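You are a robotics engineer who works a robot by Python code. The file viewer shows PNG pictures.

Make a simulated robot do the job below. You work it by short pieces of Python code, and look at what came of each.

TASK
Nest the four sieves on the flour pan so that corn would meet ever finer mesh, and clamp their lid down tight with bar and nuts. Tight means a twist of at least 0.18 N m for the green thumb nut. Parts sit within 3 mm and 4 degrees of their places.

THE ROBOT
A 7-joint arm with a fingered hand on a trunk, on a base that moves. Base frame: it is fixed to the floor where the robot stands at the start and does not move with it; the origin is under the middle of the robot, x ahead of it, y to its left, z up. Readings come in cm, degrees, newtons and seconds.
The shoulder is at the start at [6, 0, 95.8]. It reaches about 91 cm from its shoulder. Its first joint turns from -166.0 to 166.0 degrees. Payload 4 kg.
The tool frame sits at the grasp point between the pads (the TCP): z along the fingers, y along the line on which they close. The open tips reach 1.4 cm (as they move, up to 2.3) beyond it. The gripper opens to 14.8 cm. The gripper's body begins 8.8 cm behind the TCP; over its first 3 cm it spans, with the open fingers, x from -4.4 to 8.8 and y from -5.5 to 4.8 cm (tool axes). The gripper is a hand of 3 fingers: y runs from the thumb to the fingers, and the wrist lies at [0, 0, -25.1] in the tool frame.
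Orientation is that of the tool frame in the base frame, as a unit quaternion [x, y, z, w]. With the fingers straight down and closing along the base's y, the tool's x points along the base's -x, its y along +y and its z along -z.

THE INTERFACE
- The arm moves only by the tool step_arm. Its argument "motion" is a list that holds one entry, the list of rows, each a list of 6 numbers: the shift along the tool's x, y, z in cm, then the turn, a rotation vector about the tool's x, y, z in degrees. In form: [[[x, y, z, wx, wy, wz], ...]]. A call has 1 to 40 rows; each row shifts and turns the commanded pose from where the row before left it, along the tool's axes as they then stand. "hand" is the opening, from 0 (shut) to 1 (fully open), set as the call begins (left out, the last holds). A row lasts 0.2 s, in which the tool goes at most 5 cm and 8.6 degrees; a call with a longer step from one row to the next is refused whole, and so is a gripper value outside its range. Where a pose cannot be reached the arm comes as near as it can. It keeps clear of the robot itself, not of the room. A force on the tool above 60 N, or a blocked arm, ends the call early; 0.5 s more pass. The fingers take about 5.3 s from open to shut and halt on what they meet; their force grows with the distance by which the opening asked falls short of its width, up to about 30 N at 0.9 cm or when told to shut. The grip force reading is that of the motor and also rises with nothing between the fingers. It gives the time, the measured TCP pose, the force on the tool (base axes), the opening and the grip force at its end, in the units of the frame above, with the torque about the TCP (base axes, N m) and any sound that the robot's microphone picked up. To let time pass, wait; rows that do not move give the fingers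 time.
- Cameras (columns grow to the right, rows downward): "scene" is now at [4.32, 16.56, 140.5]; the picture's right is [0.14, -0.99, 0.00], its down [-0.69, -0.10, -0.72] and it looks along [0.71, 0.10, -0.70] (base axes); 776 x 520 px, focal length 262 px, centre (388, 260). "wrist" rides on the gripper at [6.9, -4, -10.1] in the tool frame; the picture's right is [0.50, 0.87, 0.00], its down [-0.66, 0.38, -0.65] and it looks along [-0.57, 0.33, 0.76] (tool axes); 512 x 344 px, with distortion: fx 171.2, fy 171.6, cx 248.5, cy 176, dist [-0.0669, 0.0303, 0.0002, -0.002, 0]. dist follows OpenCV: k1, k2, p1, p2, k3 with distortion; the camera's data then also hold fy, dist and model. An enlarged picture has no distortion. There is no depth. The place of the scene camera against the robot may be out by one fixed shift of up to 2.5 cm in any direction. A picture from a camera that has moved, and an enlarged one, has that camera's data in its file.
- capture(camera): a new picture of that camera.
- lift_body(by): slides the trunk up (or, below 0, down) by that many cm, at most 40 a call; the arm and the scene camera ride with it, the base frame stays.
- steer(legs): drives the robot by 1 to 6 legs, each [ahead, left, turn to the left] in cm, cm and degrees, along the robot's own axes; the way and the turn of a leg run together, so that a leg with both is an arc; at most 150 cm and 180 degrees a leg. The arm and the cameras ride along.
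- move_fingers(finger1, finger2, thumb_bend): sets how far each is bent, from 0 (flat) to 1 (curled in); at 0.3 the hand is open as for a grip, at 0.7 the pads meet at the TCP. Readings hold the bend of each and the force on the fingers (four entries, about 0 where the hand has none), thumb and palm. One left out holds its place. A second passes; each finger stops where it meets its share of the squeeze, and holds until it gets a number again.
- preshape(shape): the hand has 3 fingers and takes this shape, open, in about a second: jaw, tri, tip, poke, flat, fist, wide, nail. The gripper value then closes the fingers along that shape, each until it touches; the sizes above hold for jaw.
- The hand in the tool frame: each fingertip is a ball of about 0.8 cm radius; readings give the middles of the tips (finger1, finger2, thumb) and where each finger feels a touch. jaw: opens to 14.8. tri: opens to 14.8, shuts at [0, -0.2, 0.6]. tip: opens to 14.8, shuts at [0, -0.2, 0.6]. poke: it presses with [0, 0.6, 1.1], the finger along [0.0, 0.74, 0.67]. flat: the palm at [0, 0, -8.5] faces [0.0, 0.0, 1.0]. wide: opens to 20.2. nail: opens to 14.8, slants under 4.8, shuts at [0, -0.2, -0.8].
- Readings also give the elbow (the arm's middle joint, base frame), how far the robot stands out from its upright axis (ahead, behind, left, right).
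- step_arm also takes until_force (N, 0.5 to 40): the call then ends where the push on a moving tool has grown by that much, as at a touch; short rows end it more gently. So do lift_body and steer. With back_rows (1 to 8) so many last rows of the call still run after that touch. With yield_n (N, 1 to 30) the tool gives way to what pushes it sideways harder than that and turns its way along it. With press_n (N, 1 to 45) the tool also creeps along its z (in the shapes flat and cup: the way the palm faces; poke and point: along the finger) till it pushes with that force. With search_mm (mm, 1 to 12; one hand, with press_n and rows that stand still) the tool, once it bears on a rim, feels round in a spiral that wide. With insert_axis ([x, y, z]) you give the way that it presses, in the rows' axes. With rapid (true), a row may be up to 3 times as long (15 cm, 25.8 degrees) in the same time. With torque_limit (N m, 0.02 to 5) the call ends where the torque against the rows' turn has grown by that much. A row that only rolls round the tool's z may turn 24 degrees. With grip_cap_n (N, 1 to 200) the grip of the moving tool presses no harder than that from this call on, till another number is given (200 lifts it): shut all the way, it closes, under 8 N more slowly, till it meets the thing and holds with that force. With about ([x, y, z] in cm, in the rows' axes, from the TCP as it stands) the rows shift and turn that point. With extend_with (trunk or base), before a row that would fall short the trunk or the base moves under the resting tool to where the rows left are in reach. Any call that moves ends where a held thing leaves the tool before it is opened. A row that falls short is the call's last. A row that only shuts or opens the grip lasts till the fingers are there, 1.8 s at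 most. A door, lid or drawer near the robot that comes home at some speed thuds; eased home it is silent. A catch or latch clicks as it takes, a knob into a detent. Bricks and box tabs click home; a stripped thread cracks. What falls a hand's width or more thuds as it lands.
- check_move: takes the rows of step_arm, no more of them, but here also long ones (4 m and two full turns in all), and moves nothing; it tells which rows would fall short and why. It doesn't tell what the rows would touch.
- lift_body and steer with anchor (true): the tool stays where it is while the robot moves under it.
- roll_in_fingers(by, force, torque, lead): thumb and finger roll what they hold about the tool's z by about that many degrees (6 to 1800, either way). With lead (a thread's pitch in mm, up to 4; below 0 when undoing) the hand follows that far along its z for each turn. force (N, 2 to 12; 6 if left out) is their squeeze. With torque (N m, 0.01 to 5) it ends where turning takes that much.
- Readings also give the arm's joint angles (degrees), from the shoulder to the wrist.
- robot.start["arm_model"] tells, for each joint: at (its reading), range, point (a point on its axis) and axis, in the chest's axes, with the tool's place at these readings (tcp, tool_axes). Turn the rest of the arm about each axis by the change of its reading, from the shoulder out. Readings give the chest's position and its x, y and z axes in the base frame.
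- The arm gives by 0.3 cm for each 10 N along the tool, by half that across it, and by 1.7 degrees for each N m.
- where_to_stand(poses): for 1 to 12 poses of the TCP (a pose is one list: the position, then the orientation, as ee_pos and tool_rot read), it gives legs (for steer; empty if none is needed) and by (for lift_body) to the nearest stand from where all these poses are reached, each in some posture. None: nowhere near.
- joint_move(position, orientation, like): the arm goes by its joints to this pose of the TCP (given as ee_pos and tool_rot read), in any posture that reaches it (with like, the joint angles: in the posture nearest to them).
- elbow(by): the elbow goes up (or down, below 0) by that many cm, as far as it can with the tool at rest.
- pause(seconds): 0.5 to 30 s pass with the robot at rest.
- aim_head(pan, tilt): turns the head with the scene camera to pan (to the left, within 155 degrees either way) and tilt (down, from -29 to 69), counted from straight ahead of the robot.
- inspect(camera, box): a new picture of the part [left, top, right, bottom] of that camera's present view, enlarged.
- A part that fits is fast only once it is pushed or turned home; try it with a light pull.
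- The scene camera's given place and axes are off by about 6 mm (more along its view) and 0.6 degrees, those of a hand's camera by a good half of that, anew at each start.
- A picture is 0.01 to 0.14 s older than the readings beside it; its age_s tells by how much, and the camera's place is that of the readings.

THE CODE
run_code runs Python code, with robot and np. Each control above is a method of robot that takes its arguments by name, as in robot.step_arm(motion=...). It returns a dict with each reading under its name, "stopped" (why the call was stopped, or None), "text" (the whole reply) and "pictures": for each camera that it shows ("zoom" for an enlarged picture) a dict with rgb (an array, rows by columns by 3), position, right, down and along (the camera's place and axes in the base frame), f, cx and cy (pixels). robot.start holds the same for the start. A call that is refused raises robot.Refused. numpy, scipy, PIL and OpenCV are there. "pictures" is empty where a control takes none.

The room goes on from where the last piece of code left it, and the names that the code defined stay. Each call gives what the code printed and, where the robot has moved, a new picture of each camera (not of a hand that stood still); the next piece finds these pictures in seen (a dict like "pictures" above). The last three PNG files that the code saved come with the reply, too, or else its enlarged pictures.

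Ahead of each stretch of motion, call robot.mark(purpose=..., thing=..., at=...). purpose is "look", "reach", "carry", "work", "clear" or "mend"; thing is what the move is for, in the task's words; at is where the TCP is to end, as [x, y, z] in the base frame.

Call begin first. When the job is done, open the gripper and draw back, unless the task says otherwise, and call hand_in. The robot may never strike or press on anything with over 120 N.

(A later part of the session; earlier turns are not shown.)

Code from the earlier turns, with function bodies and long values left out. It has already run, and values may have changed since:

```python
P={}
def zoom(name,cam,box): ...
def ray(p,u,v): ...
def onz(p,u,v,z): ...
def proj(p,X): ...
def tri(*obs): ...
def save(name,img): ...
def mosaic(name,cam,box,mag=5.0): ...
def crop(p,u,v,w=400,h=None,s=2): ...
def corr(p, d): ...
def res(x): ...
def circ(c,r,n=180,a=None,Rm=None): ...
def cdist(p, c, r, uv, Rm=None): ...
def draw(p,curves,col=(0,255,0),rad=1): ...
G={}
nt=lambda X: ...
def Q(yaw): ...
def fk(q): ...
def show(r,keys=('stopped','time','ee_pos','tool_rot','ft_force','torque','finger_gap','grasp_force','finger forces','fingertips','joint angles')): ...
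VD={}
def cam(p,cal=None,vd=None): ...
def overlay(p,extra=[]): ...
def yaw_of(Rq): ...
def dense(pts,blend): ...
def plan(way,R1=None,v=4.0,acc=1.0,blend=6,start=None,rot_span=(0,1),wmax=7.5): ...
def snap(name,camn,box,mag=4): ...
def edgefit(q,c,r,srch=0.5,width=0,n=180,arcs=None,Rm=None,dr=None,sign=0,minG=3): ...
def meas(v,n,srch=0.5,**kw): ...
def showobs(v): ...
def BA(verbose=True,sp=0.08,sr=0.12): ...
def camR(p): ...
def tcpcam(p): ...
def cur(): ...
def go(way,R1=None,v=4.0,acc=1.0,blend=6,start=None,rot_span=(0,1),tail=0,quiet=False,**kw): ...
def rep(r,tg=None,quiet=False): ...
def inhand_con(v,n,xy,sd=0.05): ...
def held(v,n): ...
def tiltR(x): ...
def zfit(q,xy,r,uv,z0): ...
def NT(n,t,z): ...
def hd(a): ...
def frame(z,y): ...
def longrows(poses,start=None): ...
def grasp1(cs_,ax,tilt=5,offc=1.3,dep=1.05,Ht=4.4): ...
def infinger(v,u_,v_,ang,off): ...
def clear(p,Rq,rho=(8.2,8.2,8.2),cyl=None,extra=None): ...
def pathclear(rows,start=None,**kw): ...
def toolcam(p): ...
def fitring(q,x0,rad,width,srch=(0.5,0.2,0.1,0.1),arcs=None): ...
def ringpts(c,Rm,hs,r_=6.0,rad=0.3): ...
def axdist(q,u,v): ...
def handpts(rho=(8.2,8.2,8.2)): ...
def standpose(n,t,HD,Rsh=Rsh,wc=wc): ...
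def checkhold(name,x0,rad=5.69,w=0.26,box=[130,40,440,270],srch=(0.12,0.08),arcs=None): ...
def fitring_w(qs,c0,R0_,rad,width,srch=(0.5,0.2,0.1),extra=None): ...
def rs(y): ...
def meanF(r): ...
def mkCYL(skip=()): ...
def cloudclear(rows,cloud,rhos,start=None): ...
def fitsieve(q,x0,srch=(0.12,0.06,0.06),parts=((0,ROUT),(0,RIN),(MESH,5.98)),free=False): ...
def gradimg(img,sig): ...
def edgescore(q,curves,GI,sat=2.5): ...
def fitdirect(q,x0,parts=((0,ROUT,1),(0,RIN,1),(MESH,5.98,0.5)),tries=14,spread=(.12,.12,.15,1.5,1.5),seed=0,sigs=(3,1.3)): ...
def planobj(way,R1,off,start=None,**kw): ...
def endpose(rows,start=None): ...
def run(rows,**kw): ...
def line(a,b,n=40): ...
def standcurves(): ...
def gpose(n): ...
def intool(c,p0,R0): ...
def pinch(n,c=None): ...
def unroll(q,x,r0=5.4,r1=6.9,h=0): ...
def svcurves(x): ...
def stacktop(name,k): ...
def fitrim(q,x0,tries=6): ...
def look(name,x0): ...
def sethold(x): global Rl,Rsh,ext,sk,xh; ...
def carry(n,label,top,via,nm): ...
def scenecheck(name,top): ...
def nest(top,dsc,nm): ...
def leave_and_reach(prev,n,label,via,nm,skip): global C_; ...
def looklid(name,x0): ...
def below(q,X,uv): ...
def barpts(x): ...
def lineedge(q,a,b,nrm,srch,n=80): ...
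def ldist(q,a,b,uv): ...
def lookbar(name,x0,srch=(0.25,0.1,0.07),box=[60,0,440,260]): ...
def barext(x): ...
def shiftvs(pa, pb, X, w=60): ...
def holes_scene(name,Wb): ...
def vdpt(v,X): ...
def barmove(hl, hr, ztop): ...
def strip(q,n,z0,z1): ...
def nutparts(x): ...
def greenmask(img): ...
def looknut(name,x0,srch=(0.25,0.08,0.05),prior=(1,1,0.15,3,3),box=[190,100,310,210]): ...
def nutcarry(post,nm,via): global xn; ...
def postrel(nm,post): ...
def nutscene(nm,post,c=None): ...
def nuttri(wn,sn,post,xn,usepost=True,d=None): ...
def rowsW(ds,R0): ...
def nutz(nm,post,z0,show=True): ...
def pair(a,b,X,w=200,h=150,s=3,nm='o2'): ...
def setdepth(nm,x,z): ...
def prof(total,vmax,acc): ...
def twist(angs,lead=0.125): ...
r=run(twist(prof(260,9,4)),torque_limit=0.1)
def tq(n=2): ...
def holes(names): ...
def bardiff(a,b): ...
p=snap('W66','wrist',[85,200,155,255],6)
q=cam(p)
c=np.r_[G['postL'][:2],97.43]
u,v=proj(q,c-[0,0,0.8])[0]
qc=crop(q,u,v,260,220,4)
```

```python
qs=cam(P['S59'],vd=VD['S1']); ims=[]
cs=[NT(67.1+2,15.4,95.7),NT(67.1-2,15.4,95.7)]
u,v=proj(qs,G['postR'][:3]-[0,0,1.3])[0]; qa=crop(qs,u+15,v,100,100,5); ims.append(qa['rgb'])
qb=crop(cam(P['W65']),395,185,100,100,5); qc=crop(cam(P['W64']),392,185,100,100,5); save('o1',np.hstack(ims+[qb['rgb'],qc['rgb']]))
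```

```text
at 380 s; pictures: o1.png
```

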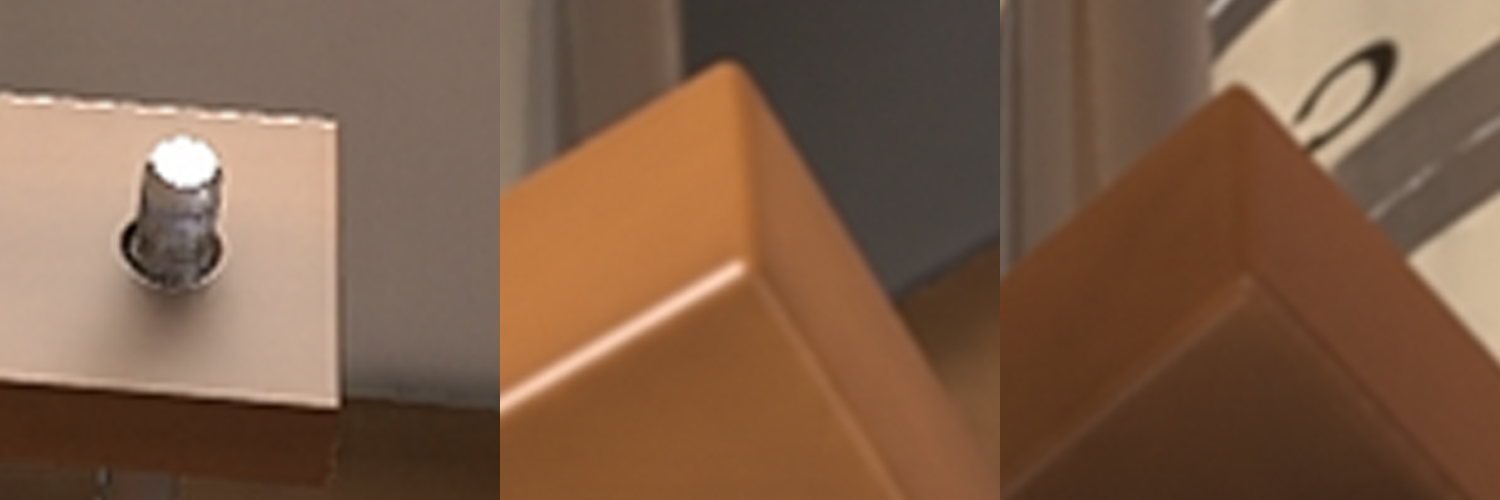

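```python
def fixcam(nm,uvc):
    qt=toolcam(P[nm]); u,v=proj(qt,[0,-0.05,0.3])[0]; uv=np.array([u,v])+(np.array(uvc)-200)/4
    q=cam(P[nm]); return G['postR'][:3]-onz(q,*uv,97.12)
qb2=dict(qb); qb2['position']=qb['position']+fixcam('W65',(215,220)); qc2=dict(qc); qc2['position']=qc['position']+fixcam('W64',(216,187))
print(tri((qa,337,122),(qb2,252,261)),tri((qa,342,409),(qc2,248,277)))
```

```text
(array([57.89, 41.26, 95.67]), [0.03, 0.03]) (array([54.22, 39.64, 95.73]), [0.0, 0.0])
at 380 s; pictures: none, as the robot has not moved
```

```python
def regrip(back,cap=13,dz=0.0):
    r=robot.step_arm(motion=[[[0.]*6]],hand=0.235); rep(r,quiet=True); assert r['finger_gap']>3.1,r['finger_gap']
    rows=twist(prof(-back,23.5,8),0); rows[0][2]=-dz
    r=run(rows); assert not r['stopped']
    r=robot.step_arm(motion=[[[0.]*6]*2],hand=0,grip_cap_n=cap); rep(r); return r
regrip(180,14,0.03)
r=run(twist(prof(100,5,2.5)),torque_limit=0.12)
p=snap('W67','wrist',[190,100,310,210],6); save('o3',p['rgb']); snap('S67','scene',[340,225,469,311],6)
holes(['W65','W67']); bardiff('S65','S67')
```

```text
stopped: None; time: 383.9; ee_pos: [55.22, 41.92, 97.6]; tool_rot: [0.322, 0.947, -0.003, 0.002]; ft_force: [-0.1, 0.2, 0.6]; torque: [-0.04, 0.03, -0.02]; finger_gap: 3.39; grasp_force: 0.0; finger forces: [0.0, 0.0, 0.0, 0.0, 0.0, 0.1]; fingertips: [[2.22, 1.17, 0.57], [-2.08, 1.24, 0.56], [0.07, -2.5, 0.54]]; joint angles: [-8.8, 42.8, 8.3, 72.6, -6.7, 65.1, -11.8]
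   camTCP [55.35 41.75 97.51] rot [ -0.27  -0.33 -37.64] err ee [ 0.17  0.08 -0.  ] err cam [ 0.3  -0.08 -0.1 ] []
stopped: None; time: 385.0; ee_pos: [55.3, 41.82, 97.61]; tool_rot: [0.324, 0.946, -0.003, 0.003]; ft_force: [0.3, 0.8, -0.6]; torque: [0.04, 0.03, 0.03]; finger_gap: 2.51; grasp_force: 14.2; finger forces: [12.4, 12.2, 0.0, 0.0, 12.0, 0.0]; fingertips: [[1.64, 1.06, 0.48], [-1.64, 0.88, 0.49], [-0.03, -1.84, 0.51]]; joint angles: [-8.9, 42.9, 8.3, 72.6, -6.6, 65.1, -11.7]
   camTCP [55.3  41.92 97.46] rot [ -0.21  -0.28 -37.78] ['mean force: [0.06, -0.18, 0.37]', 'touch: [[1.19, 0.72, 0.51], [-1.28, 0.58, 0.51], [0.01, -1.45, 0.47]]']
stopped: None; time: 389.7; ee_pos: [55.26, 41.78, 97.58]; tool_rot: [0.933, 0.36, -0.002, 0.004]; ft_force: [-1.8, -1.2, 1.1]; torque: [0.02, 0.03, 0.03]; finger_gap: 2.54; grasp_force: 14.6; finger forces: [11.9, 13.0, 0.0, 0.0, 12.4, 0.0]; fingertips: [[1.64, 1.06, 0.48], [-1.64, 0.88, 0.49], [-0.03, -1.84, 0.51]]; joint angles: [-21.6, 43.3, -13.4, 72.6, 9.7, 65.4, 78.2]
   camTCP [55.26 41.76 97.42] rot [  -0.24   -0.36 -137.86] err ee [-0.04 -0.14  0.15] err cam [-0.04 -0.16 -0.01] ['touch: [[1.06, 0.67, 0.48], [-1.18, 0.61, 0.49], [0.05, -1.42, 0.48]]']
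at 390 s; pictures: scene, wrist, o3.png, o1.png, o2.png
```

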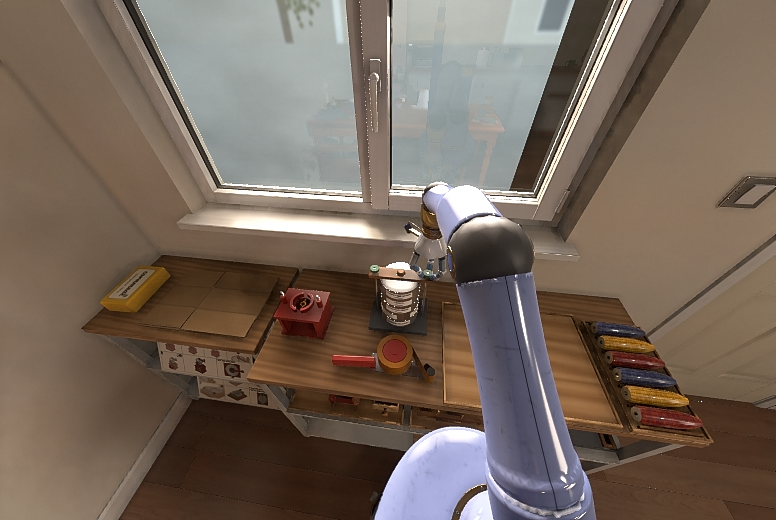

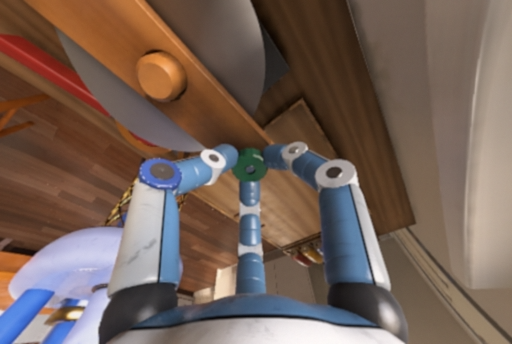

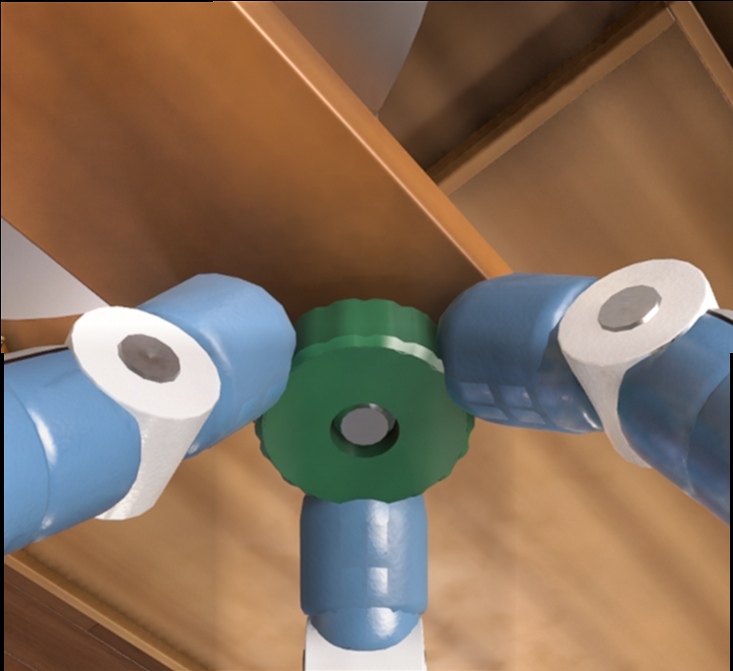

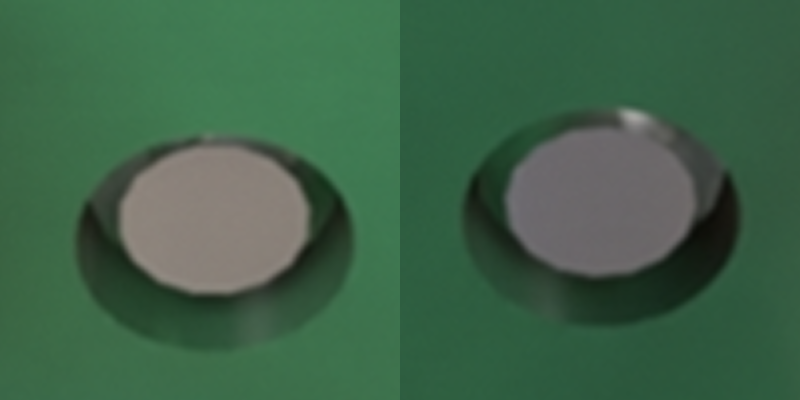

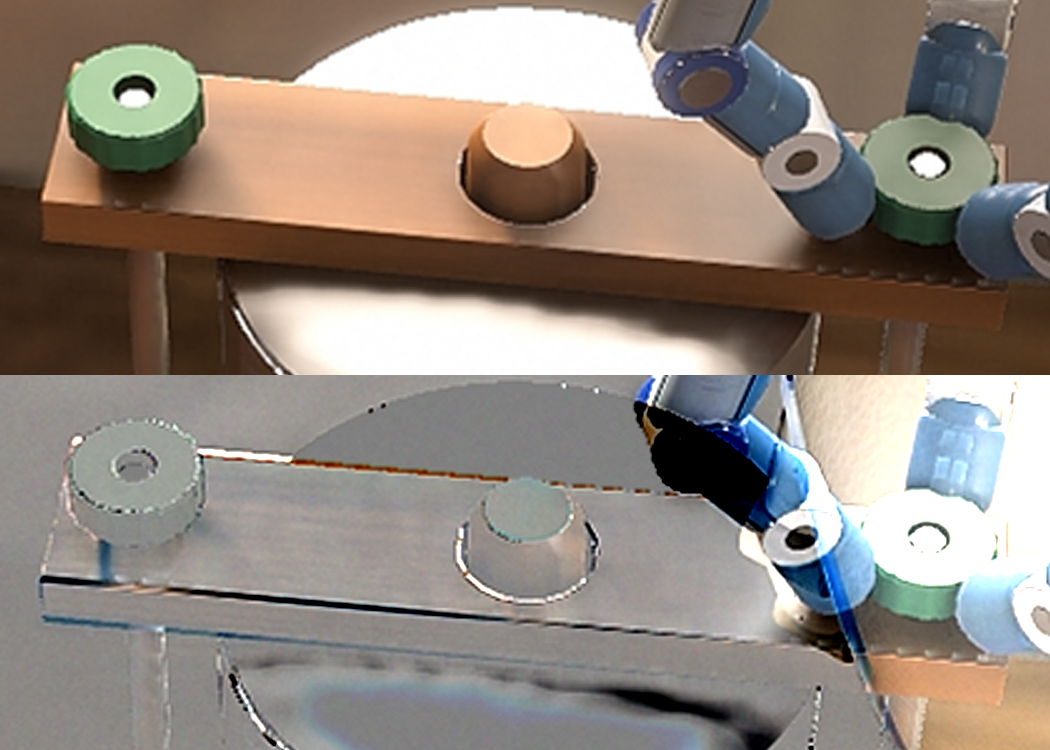

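```python
def planyaw(way,dyaw,v=2.0,acc=0.5,blend=3,wmax=16,p0=None):
    pc,R0=cur(); p0=pc if p0 is None else p0; y0=yaw_of(R0)[2]
    Dn=dense([p0]+list(way),blend); sl=np.r_[0,np.cumsum(np.linalg.norm(np.diff(Dn,axis=0),axis=1))]
    for n in range(1,200):
        k=np.arange(n); wv=np.minimum(1,np.minimum(k+0.7,n-k-0.3)/max(1,v/acc))
        if wv.sum()*v>=sl[-1] and wv.sum()*wmax>=abs(dyaw): break
    u=np.cumsum(wv)/wv.sum(); rows=[]; pp,Rp=p0,R0
    for ui in u:
        p=np.array([np.interp(ui*sl[-1],sl,Dn[:,j]) for j in range(3)]); Rn=Q(y0+dyaw*ui); w=(Rp.inv()*Rn).as_rotvec(degrees=True); w[np.abs(w)<1e-6]=0
        rows.append([float(x) for x in np.r_[Rp.inv().apply(p-pp),w]]); pp,Rp=p,Rn
    return rows
def hop(frm,to,zfrm,zto,dyaw):
    a=np.r_[G[frm][:2],zfrm]; b=np.r_[G[to][:2],zto]
    robot.mark(purpose='reach',thing='green thumb nut',at=[float(x) for x in b])
    r=robot.step_arm(motion=[[[0.]*6]],hand=0.27); rep(r,quiet=True); assert r['finger_gap']>3.5
    try:
        rows=planyaw([a+[0,0,4.2],b+[0,0,4.2],b],dyaw,p0=a); print(len(rows),robot.check_move(motion=[rows])['text'][:40]); r=run(rows)
    except robot.Refused as e:
        print('refused',e); rows=planyaw([a+[0,0,4.2],b+[0,0,4.2],b],dyaw,wmax=8.3,p0=a); r=run(rows)
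    assert not r['stopped']
a=np.r_[G['postR'][:2],97.48]; b=np.r_[G['postL'][:2],97.7]
rows=planyaw([a+[0,0,4.2],b+[0,0,4.2],b],228,p0=a); p0,R0=cur()
print([np.round(np.r_[nt((endpose(rows[:i])[0]-p0)[:2])[1],(endpose(rows[:i])[0]-p0)[2]],2).tolist() for i in range(1,len(rows)+1)])
print(robot.check_move(motion=[rows+twist([20]*15)])['text'])
```

```text
[[0.0, 0.27], [0.0, 0.92], [0.06, 1.96], [0.59, 3.27], [1.86, 4.09], [3.39, 4.25], [4.93, 4.27], [6.47, 4.29], [8.01, 4.31], [9.55, 4.33], [11.09, 4.35], [12.63, 4.37], [14.16, 4.27], [15.46, 3.48], [15.99, 2.18], [16.05, 1.14], [16.05, 0.49], [16.05, 0.22]]
every row is in reach
fingertips at the last pose, as now bent (base frame): [[49.6, 54.9, 97.1], [46.9, 56.6, 97.1], [49.7, 58.2, 97.1]]
at 390 s; pictures: scene, wrist
```

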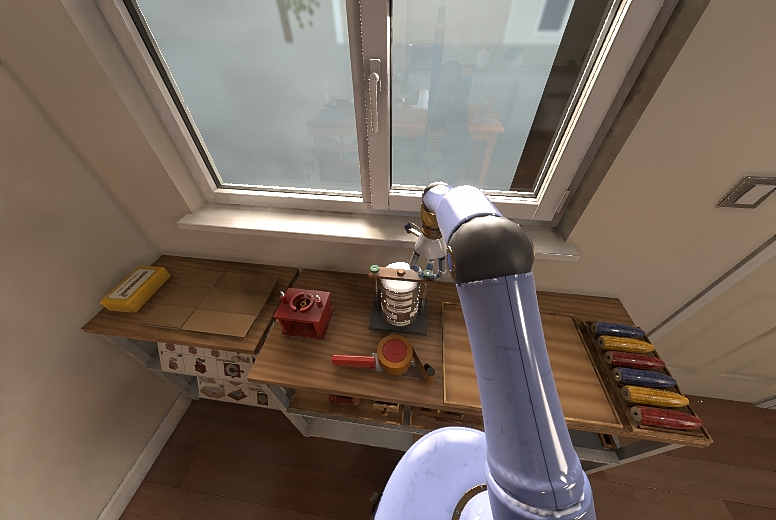

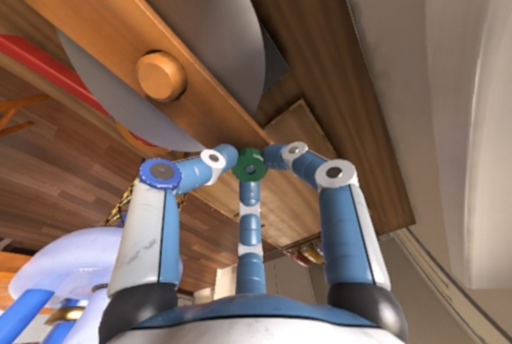

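```python
hop('postR','postL',97.48,97.7,228)
p=snap('W68','wrist',[190,100,310,210],6); save('o3',p['rgb']); snap('S68','scene',[340,225,469,311],6)
holes(['W57','W68']); bardiff('S67','S68')
```

```text
18 every row is in reach
fingertips at the 
refused row 3 steps farther than a row can; nothing moved
stopped: None; time: 397.8; ee_pos: [48.82, 56.49, 97.93]; tool_rot: [0.707, -0.707, 0.002, -0.002]; ft_force: [0.2, -0.4, 0.4]; torque: [0.02, 0.0, 0.0]; finger_gap: 4.09; grasp_force: 0.1; finger forces: [0.0, 0.0, 0.0, 0.0, 0.0, 0.1]; fingertips: [[2.45, 1.46, 0.63], [-2.4, 1.44, 0.62], [-0.07, -2.78, 0.49]]; joint angles: [-16.1, 56.8, 29.9, 50.5, -25.5, 77.5, -117.9]
   camTCP [48.79 56.63 97.85] rot [-0.09 -0.24 90.01] err ee [0.18 0.18 0.12] err cam [0.15 0.32 0.04] []
at 398 s; pictures: scene, wrist, o3.png, o1.png, o2.png
```

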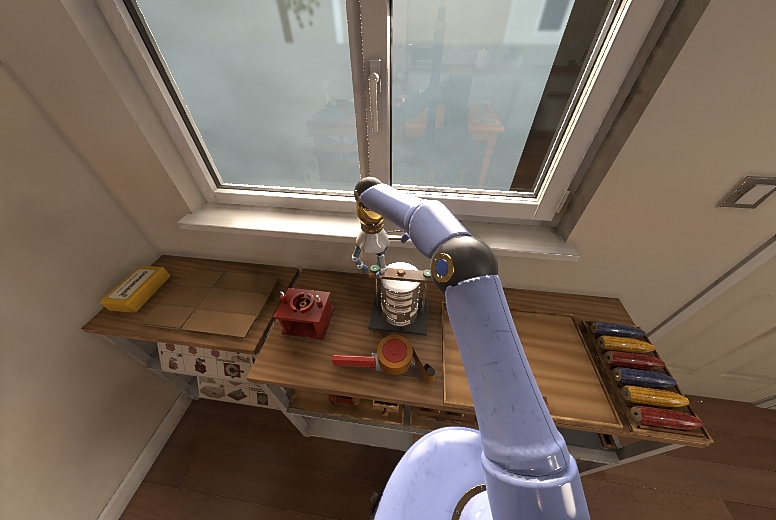

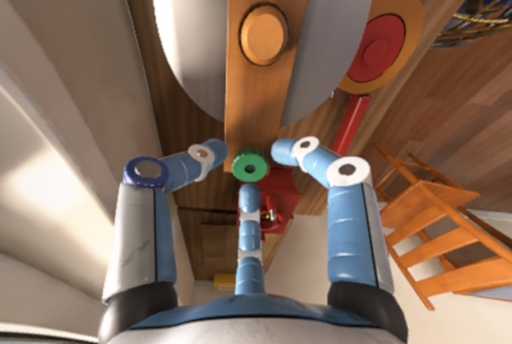

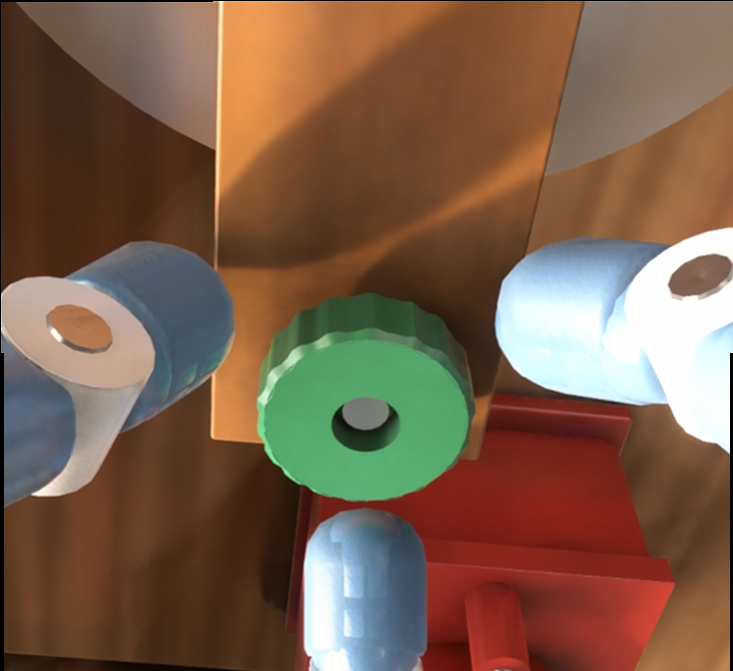

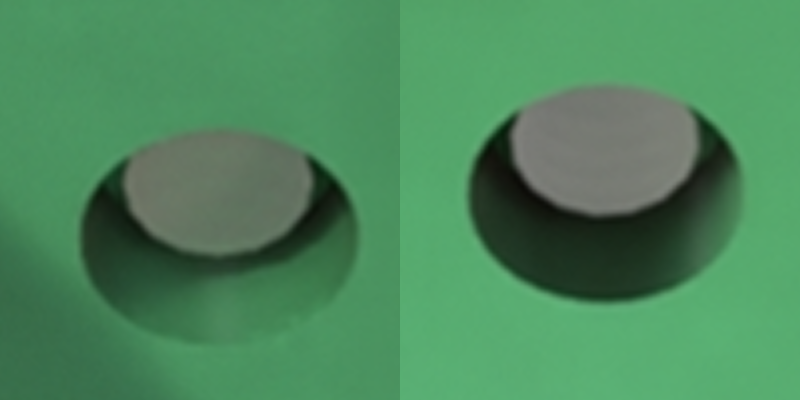

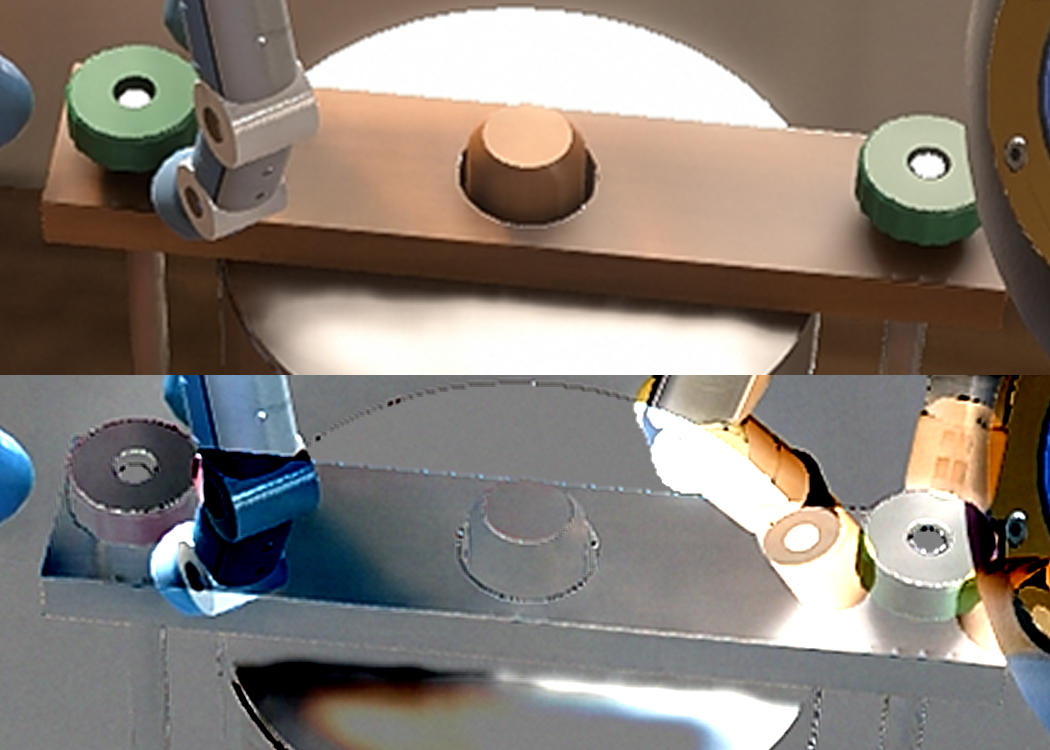

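```python
p0,R0=cur()
robot.mark(purpose='work',thing='green thumb nut',at=[48.75,56.61,97.5])
r=robot.step_arm(motion=[[[-0.01,-0.015,0.09,0,0,0]]*2+[[0.]*6]*4],hand=0,grip_cap_n=14); rep(r)
assert min(r['finger forces'][0],r['finger forces'][1],r['finger forces'][4])>5
r=run(twist(prof(300,10,4)),torque_limit=0.12)
p=snap('W69','wrist',[190,100,310,210],6); save('o3',p['rgb']); snap('S69','scene',[340,225,469,311],6)
holes(['W68','W69']); bardiff('S68','S69')
```

```text
stopped: None; time: 400.0; ee_pos: [48.76, 56.51, 97.71]; tool_rot: [-0.707, 0.708, -0.002, 0.002]; ft_force: [-0.1, 0.3, 0.0]; torque: [0.0, -0.02, 0.01]; finger_gap: 2.36; grasp_force: 10.1; finger forces: [8.6, 9.1, 0.0, 0.0, 8.9, 0.1]; fingertips: [[1.75, 1.0, 0.49], [-1.57, 0.87, 0.58], [-0.02, -1.9, 0.69]]; joint angles: [-16.1, 56.9, 29.9, 50.7, -25.5, 77.3, -117.7]
   camTCP [48.7  56.68 97.7 ] rot [-0.09 -0.34 89.95] ['mean force: [0.08, -0.22, -0.25]', 'touch: [[1.21, 0.72, 0.54], [-1.07, 0.69, 0.59], [0.01, -1.4, 0.54]]']
stopped: None; time: 407.1; ee_pos: [48.75, 56.6, 97.58]; tool_rot: [0.966, -0.258, -0.002, -0.001]; ft_force: [0.1, -1.7, -0.2]; torque: [-0.01, -0.02, 0.05]; finger_gap: 2.29; grasp_force: 14.1; finger forces: [12.5, 12.2, 0.0, 0.1, 12.1, 0.0]; fingertips: [[1.75, 1.0, 0.49], [-1.61, 0.96, 0.64], [0.03, -1.78, 0.61]]; joint angles: [-38.2, 56.2, -24.0, 50.4, 20.5, 76.7, 162.0]
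   camTCP [48.54 56.64 97.58] rot [  0.22  -0.33 150.05] err ee [ 0.05 -0.08 -0.02] err cam [-0.16 -0.04 -0.01] ['touch: [[1.2, 0.7, 0.49], [-1.1, 0.69, 0.66], [0.02, -1.3, 0.59]]']
at 407 s; pictures: scene, wrist, o3.png, o1.png, o2.png
```

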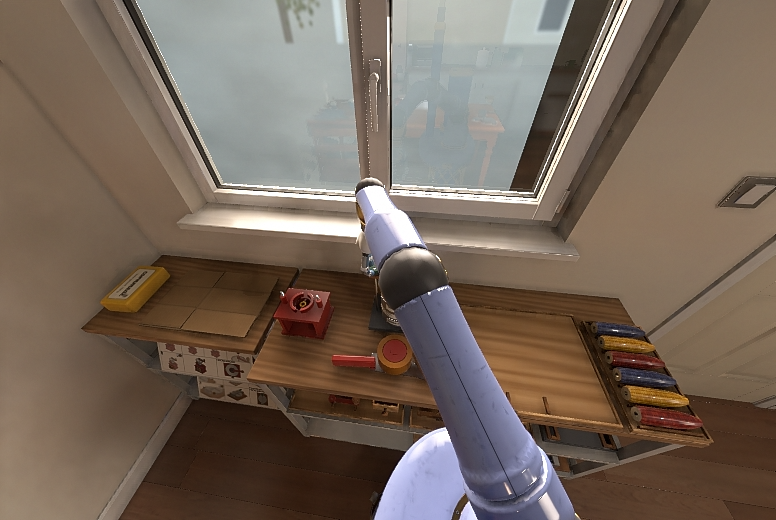

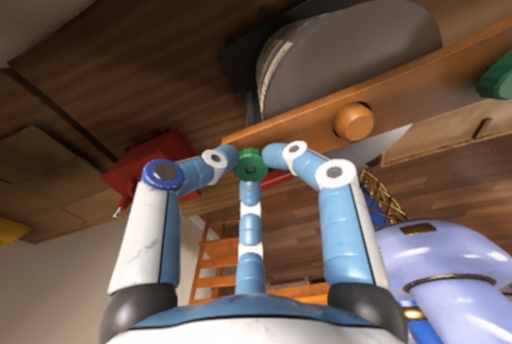

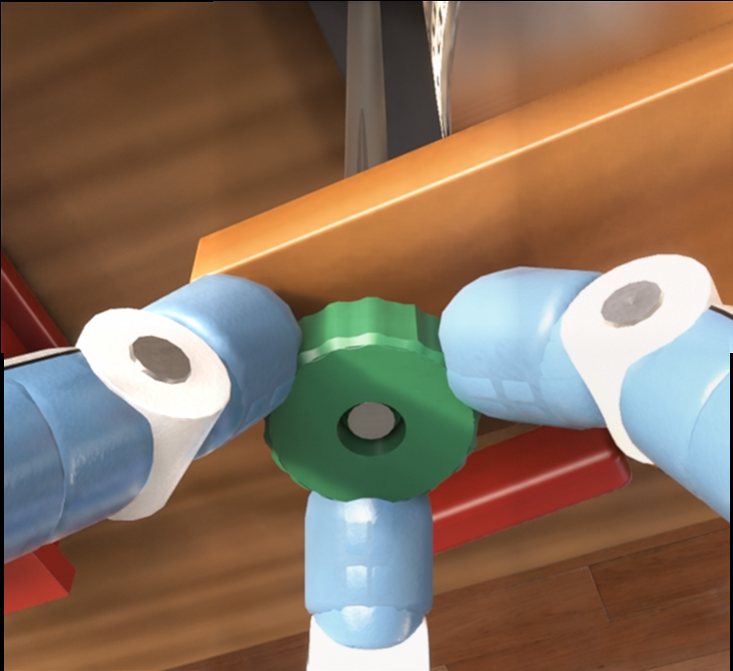

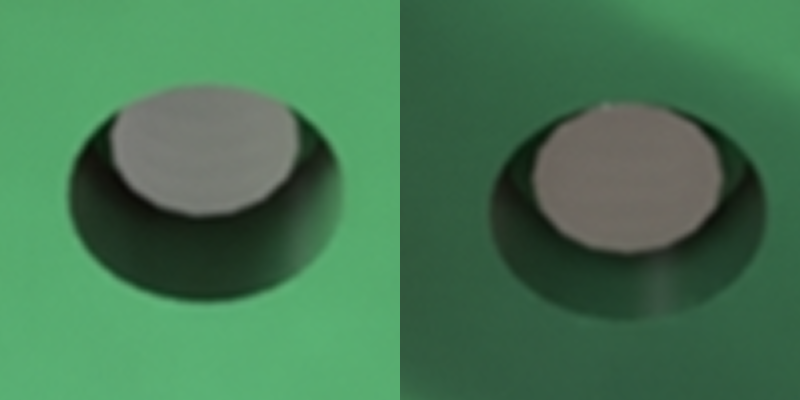

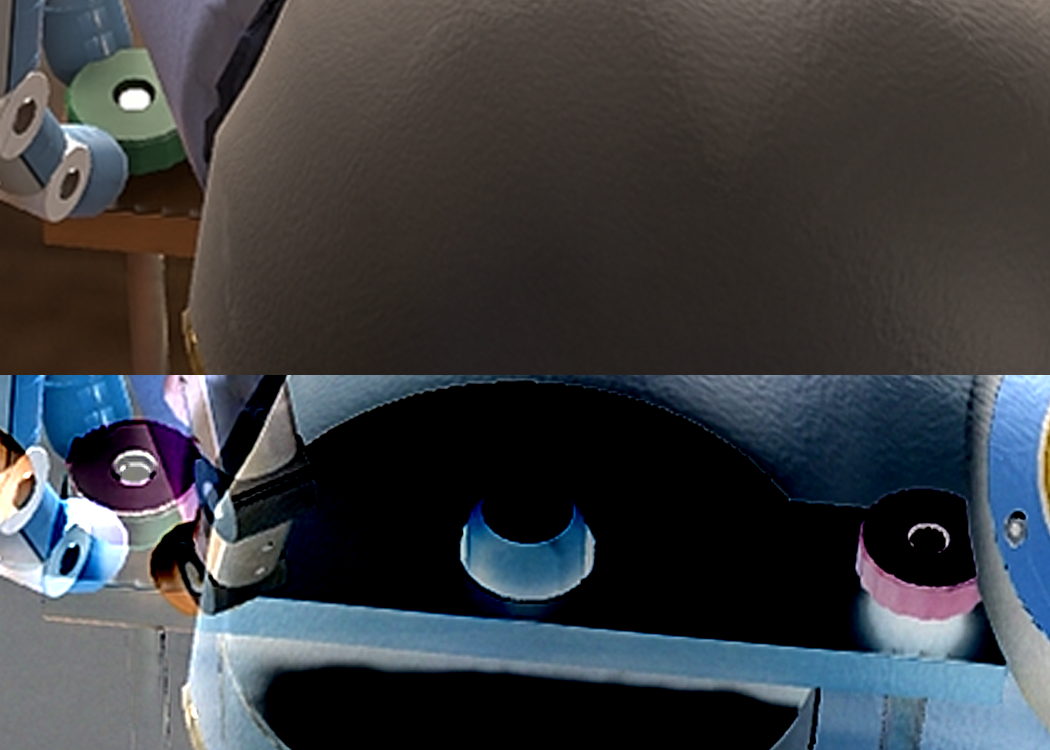

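```python
regrip(300,14,0.0)
r=run(twist([3,7]+[10]*13+[8,7]+[6]*22+[3]),torque_limit=0.15)
p=snap('W70','wrist',[190,100,310,210],6); save('o3',p['rgb']); snap('S70','scene',[340,225,469,311],6)
holes(['W69','W70']); bardiff('S59','S70')
```

```text
stopped: None; time: 411.9; ee_pos: [48.83, 56.56, 97.71]; tool_rot: [0.71, -0.704, -0.001, 0.0]; ft_force: [0.4, 0.1, -1.0]; torque: [-0.01, 0.03, -0.05]; finger_gap: 3.48; grasp_force: 0.1; finger forces: [0.0, 0.1, 0.0, 0.0, 0.1, 0.1]; fingertips: [[2.13, 1.33, 0.57], [-2.22, 1.3, 0.62], [0.02, -2.48, 0.58]]; joint angles: [-16.2, 57.1, 29.3, 50.1, -24.8, 77.6, -118.9]
   camTCP [48.83 56.62 97.72] rot [ 0.18 -0.05 90.47] err ee [ 0.16 -0.08 -0.08] err cam [ 0.16 -0.02 -0.07] []
stopped: None; time: 413.0; ee_pos: [48.81, 56.59, 97.66]; tool_rot: [0.71, -0.704, 0.0, 0.0]; ft_force: [1.0, 0.5, 0.7]; torque: [-0.01, 0.04, 0.04]; finger_gap: 2.35; grasp_force: 14.0; finger forces: [11.8, 12.2, 0.0, 0.1, 12.2, 0.0]; fingertips: [[1.7, 0.97, 0.49], [-1.62, 0.77, 0.63], [-0.01, -1.74, 0.5]]; joint angles: [-16.3, 57.1, 29.3, 50.1, -24.7, 77.5, -118.7]
   camTCP [48.81 56.66 97.68] rot [ 0.22 -0.03 90.27] ['mean force: [0.05, 0.11, 0.34]', 'touch: [[1.15, 0.69, 0.49], [-1.17, 0.7, 0.57], [0.0, -1.22, 0.49]]']
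stopped: stopped in row 24: the torque grew by the amount asked; the commanded pose is now the measured one; time: 418.3; ee_pos: [48.77, 56.56, 97.59]; tool_rot: [0.761, 0.648, -0.002, -0.002]; ft_force: [-0.5, -3.0, -0.5]; torque: [0.0, 0.03, 0.21]; finger_gap: 2.45; grasp_force: 14.3; finger forces: [14.1, 13.1, 0.0, 0.1, 14.9, 0.0]; fingertips: [[1.81, 0.65, 0.49], [-1.48, 1.03, 0.5], [-0.05, -1.92, 0.46]]; joint angles: [-30.3, 54.7, -5.0, 50.3, 4.4, 75.4, 58.3]
   camTCP [48.72 56.38 97.42] rot [ -0.27   0.22 -99.15] err ee [-0.04 -0.1   0.01] err cam [-0.08 -0.28 -0.16] ['touch: [[1.32, 0.65, 0.54], [-1.08, 0.74, 0.51], [0.1, -1.45, 0.53]]']
at 418 s; pictures: scene, wrist, o3.png, o1.png, o2.png
```

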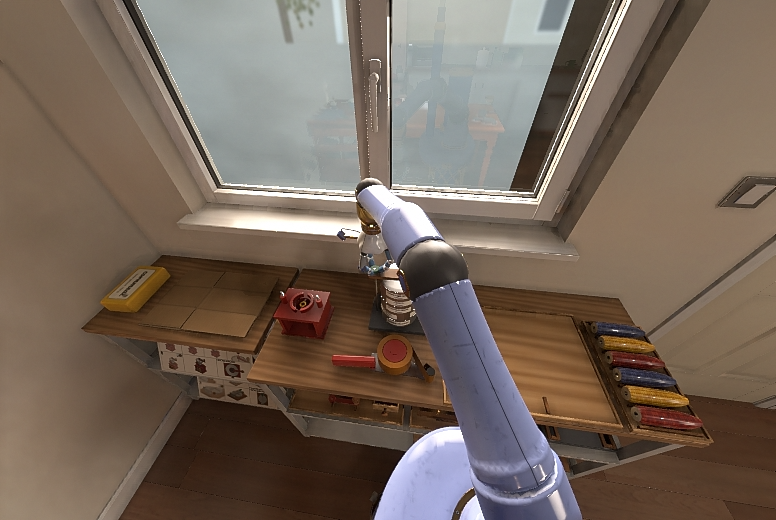

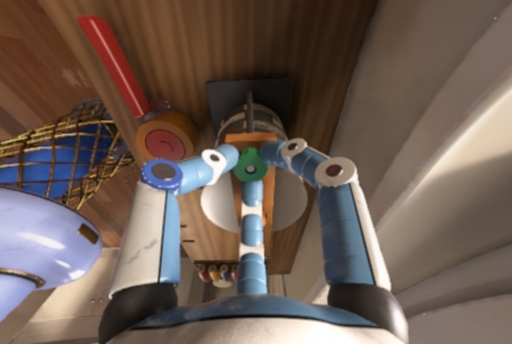

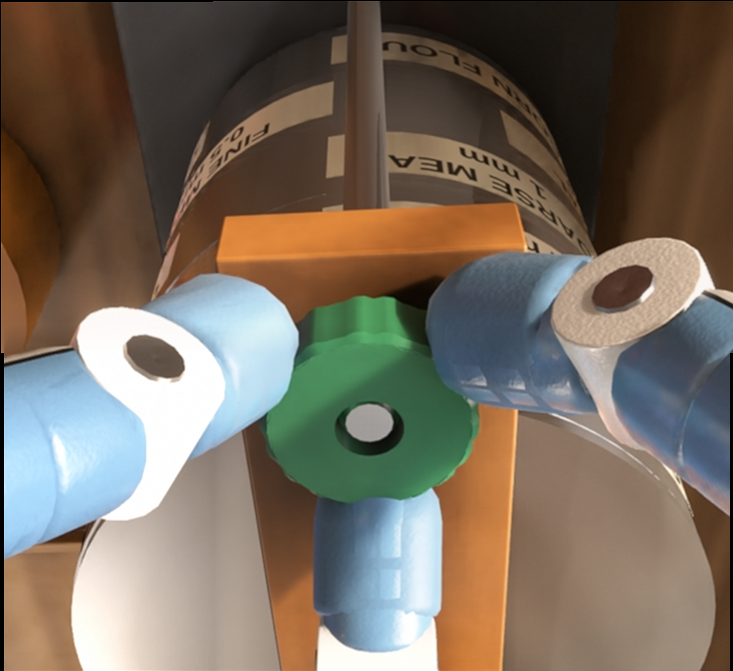

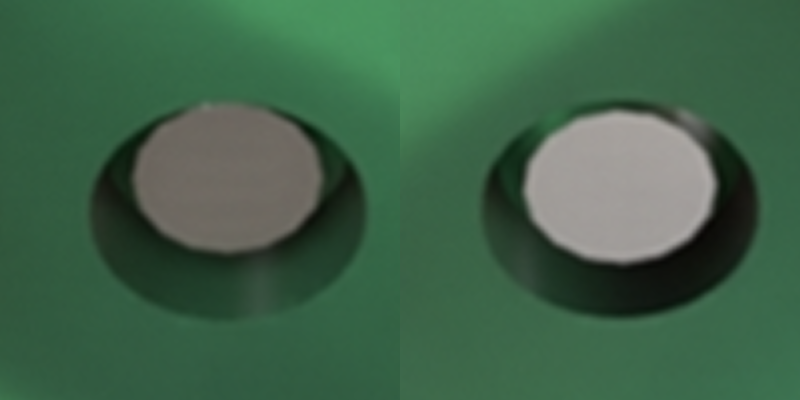

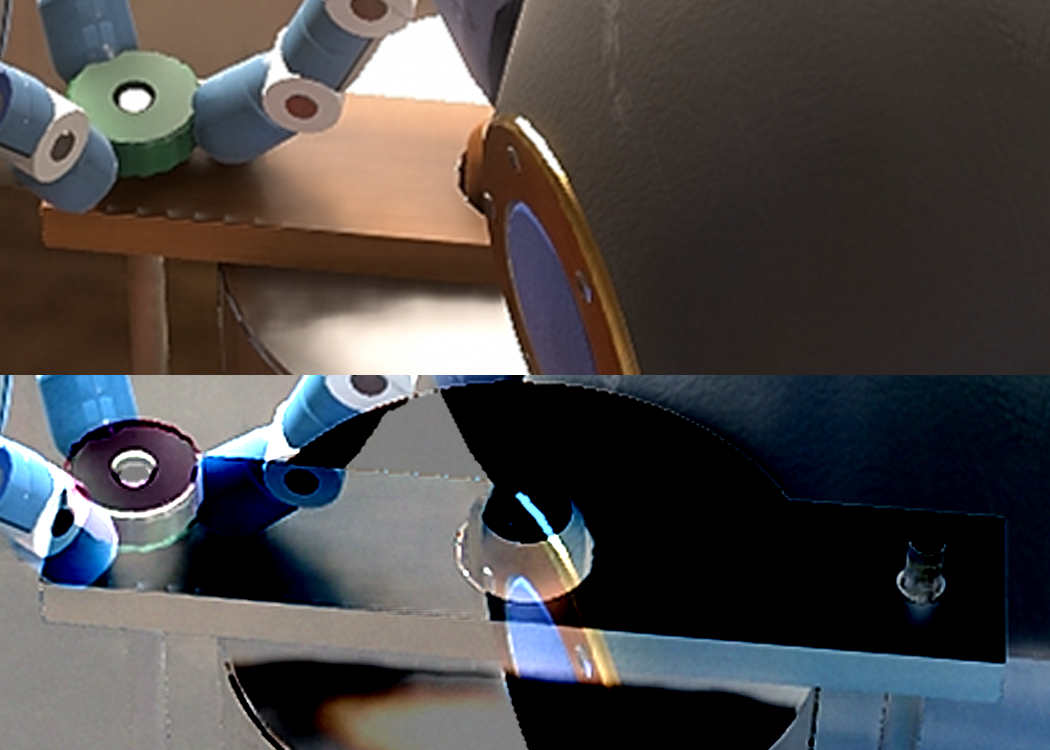

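```python
t0=tq(2); print(t0)
r=run(twist([1.5]*4),torque_limit=0.1); print(tq(2))
p=snap('W71','wrist',[190,100,310,210],6)
save('o1',np.hstack([crop(P[n_],370,400,300,300,2)['rgb'] for n_ in('W70','W71')]))
```

```text
[[-0.05  0.01  0.26 -0.79 -2.82 -0.07]
 [-0.02 -0.01  0.29 -0.73 -2.56  0.33]]
stopped: None; time: 420.5; ee_pos: [48.63, 56.51, 97.49]; tool_rot: [0.793, 0.61, -0.001, -0.003]; ft_force: [-1.2, 1.8, 0.2]; torque: [0.0, -0.02, 0.26]; finger_gap: 2.43; grasp_force: 14.2; finger forces: [14.7, 11.9, 0.0, 0.0, 9.4, 0.1]; fingertips: [[1.62, 0.78, 0.5], [-1.81, 0.57, 0.58], [-0.01, -1.8, 0.52]]; joint angles: [-30.8, 54.6, -5.9, 50.3, 5.3, 75.4, 63.6]
   camTCP [48.6  56.49 97.59] rot [  -0.28    0.15 -104.77] err ee [-0.13  0.18 -0.1 ] err cam [-0.15  0.16 -0.  ] ['touch: [[1.19, 0.66, 0.5], [-1.4, 0.43, 0.62], [-0.14, -1.29, 0.51]]']
[[-0.01  0.01  0.21 -2.42  1.39  0.16]
 [ 0.03  0.    0.22 -2.66  1.37  0.24]]
at 422 s; pictures: scene, wrist, o1.png
```

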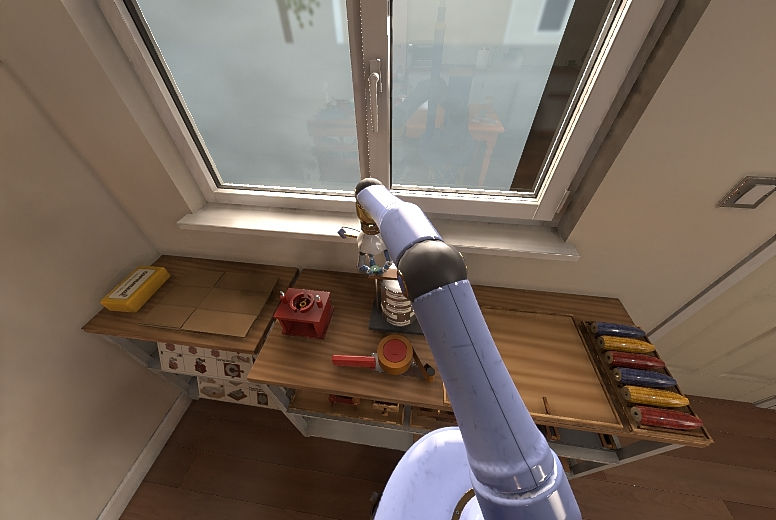

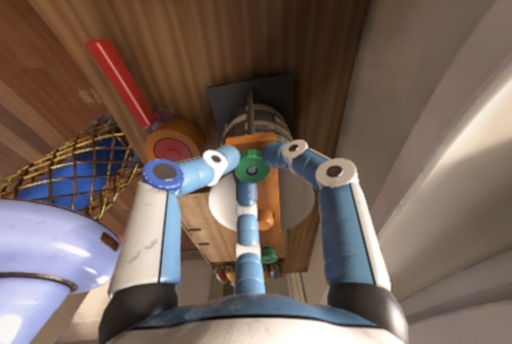

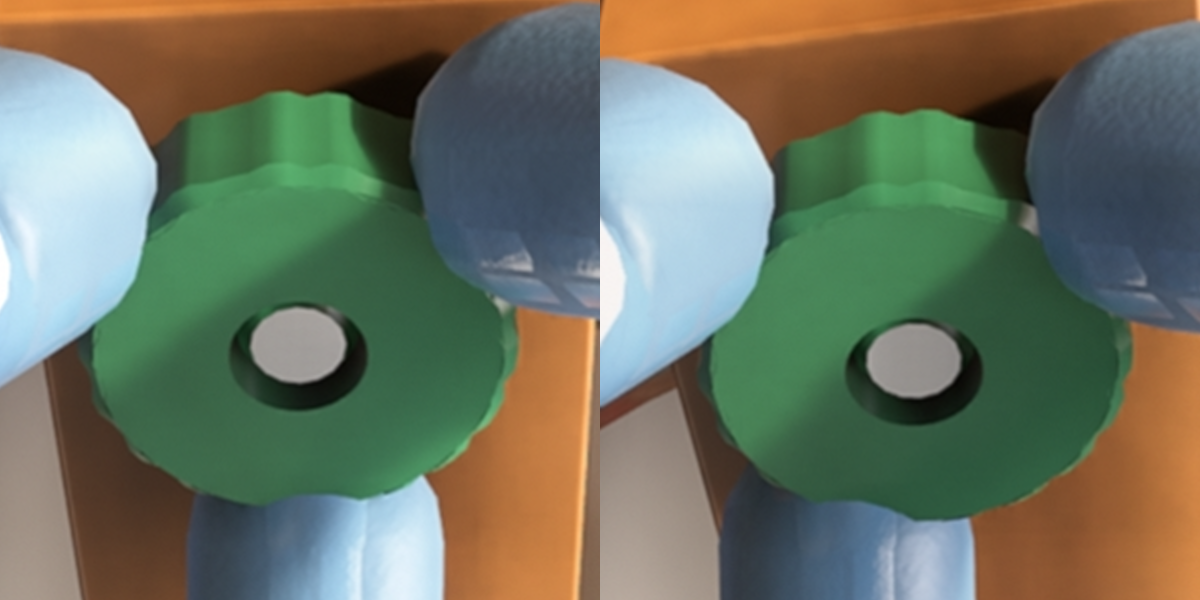

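```python
hop('postL','postR',97.53,97.5,15)
p=snap('W72','wrist',[190,100,310,210],6); save('o3',p['rgb']); snap('S72','scene',[340,225,469,311],6)
holes(['W67','W72']); bardiff('S59','S72')
```

```text
15 every row is in reach
fingertips at the 
stopped: None; time: 426.2; ee_pos: [55.22, 41.81, 97.48]; tool_rot: [0.71, 0.704, 0.0, -0.001]; ft_force: [0.0, 0.9, -0.6]; torque: [0.02, 0.03, 0.0]; finger_gap: 4.0; grasp_force: 0.1; finger forces: [0.1, 0.1, 0.1, 0.1, 0.0, 0.0]; fingertips: [[2.47, 1.41, 0.52], [-2.38, 1.41, 0.62], [0.02, -2.79, 0.51]]; joint angles: [-16.0, 42.7, -4.2, 72.8, 3.3, 64.6, 34.8]
   camTCP [55.38 41.76 97.44] rot [ -0.03   0.17 -90.55] err ee [-0.    0.05 -0.05] err cam [ 0.16 -0.01 -0.09] []
at 426 s; pictures: scene, wrist, o3.png, o1.png, o2.png
```

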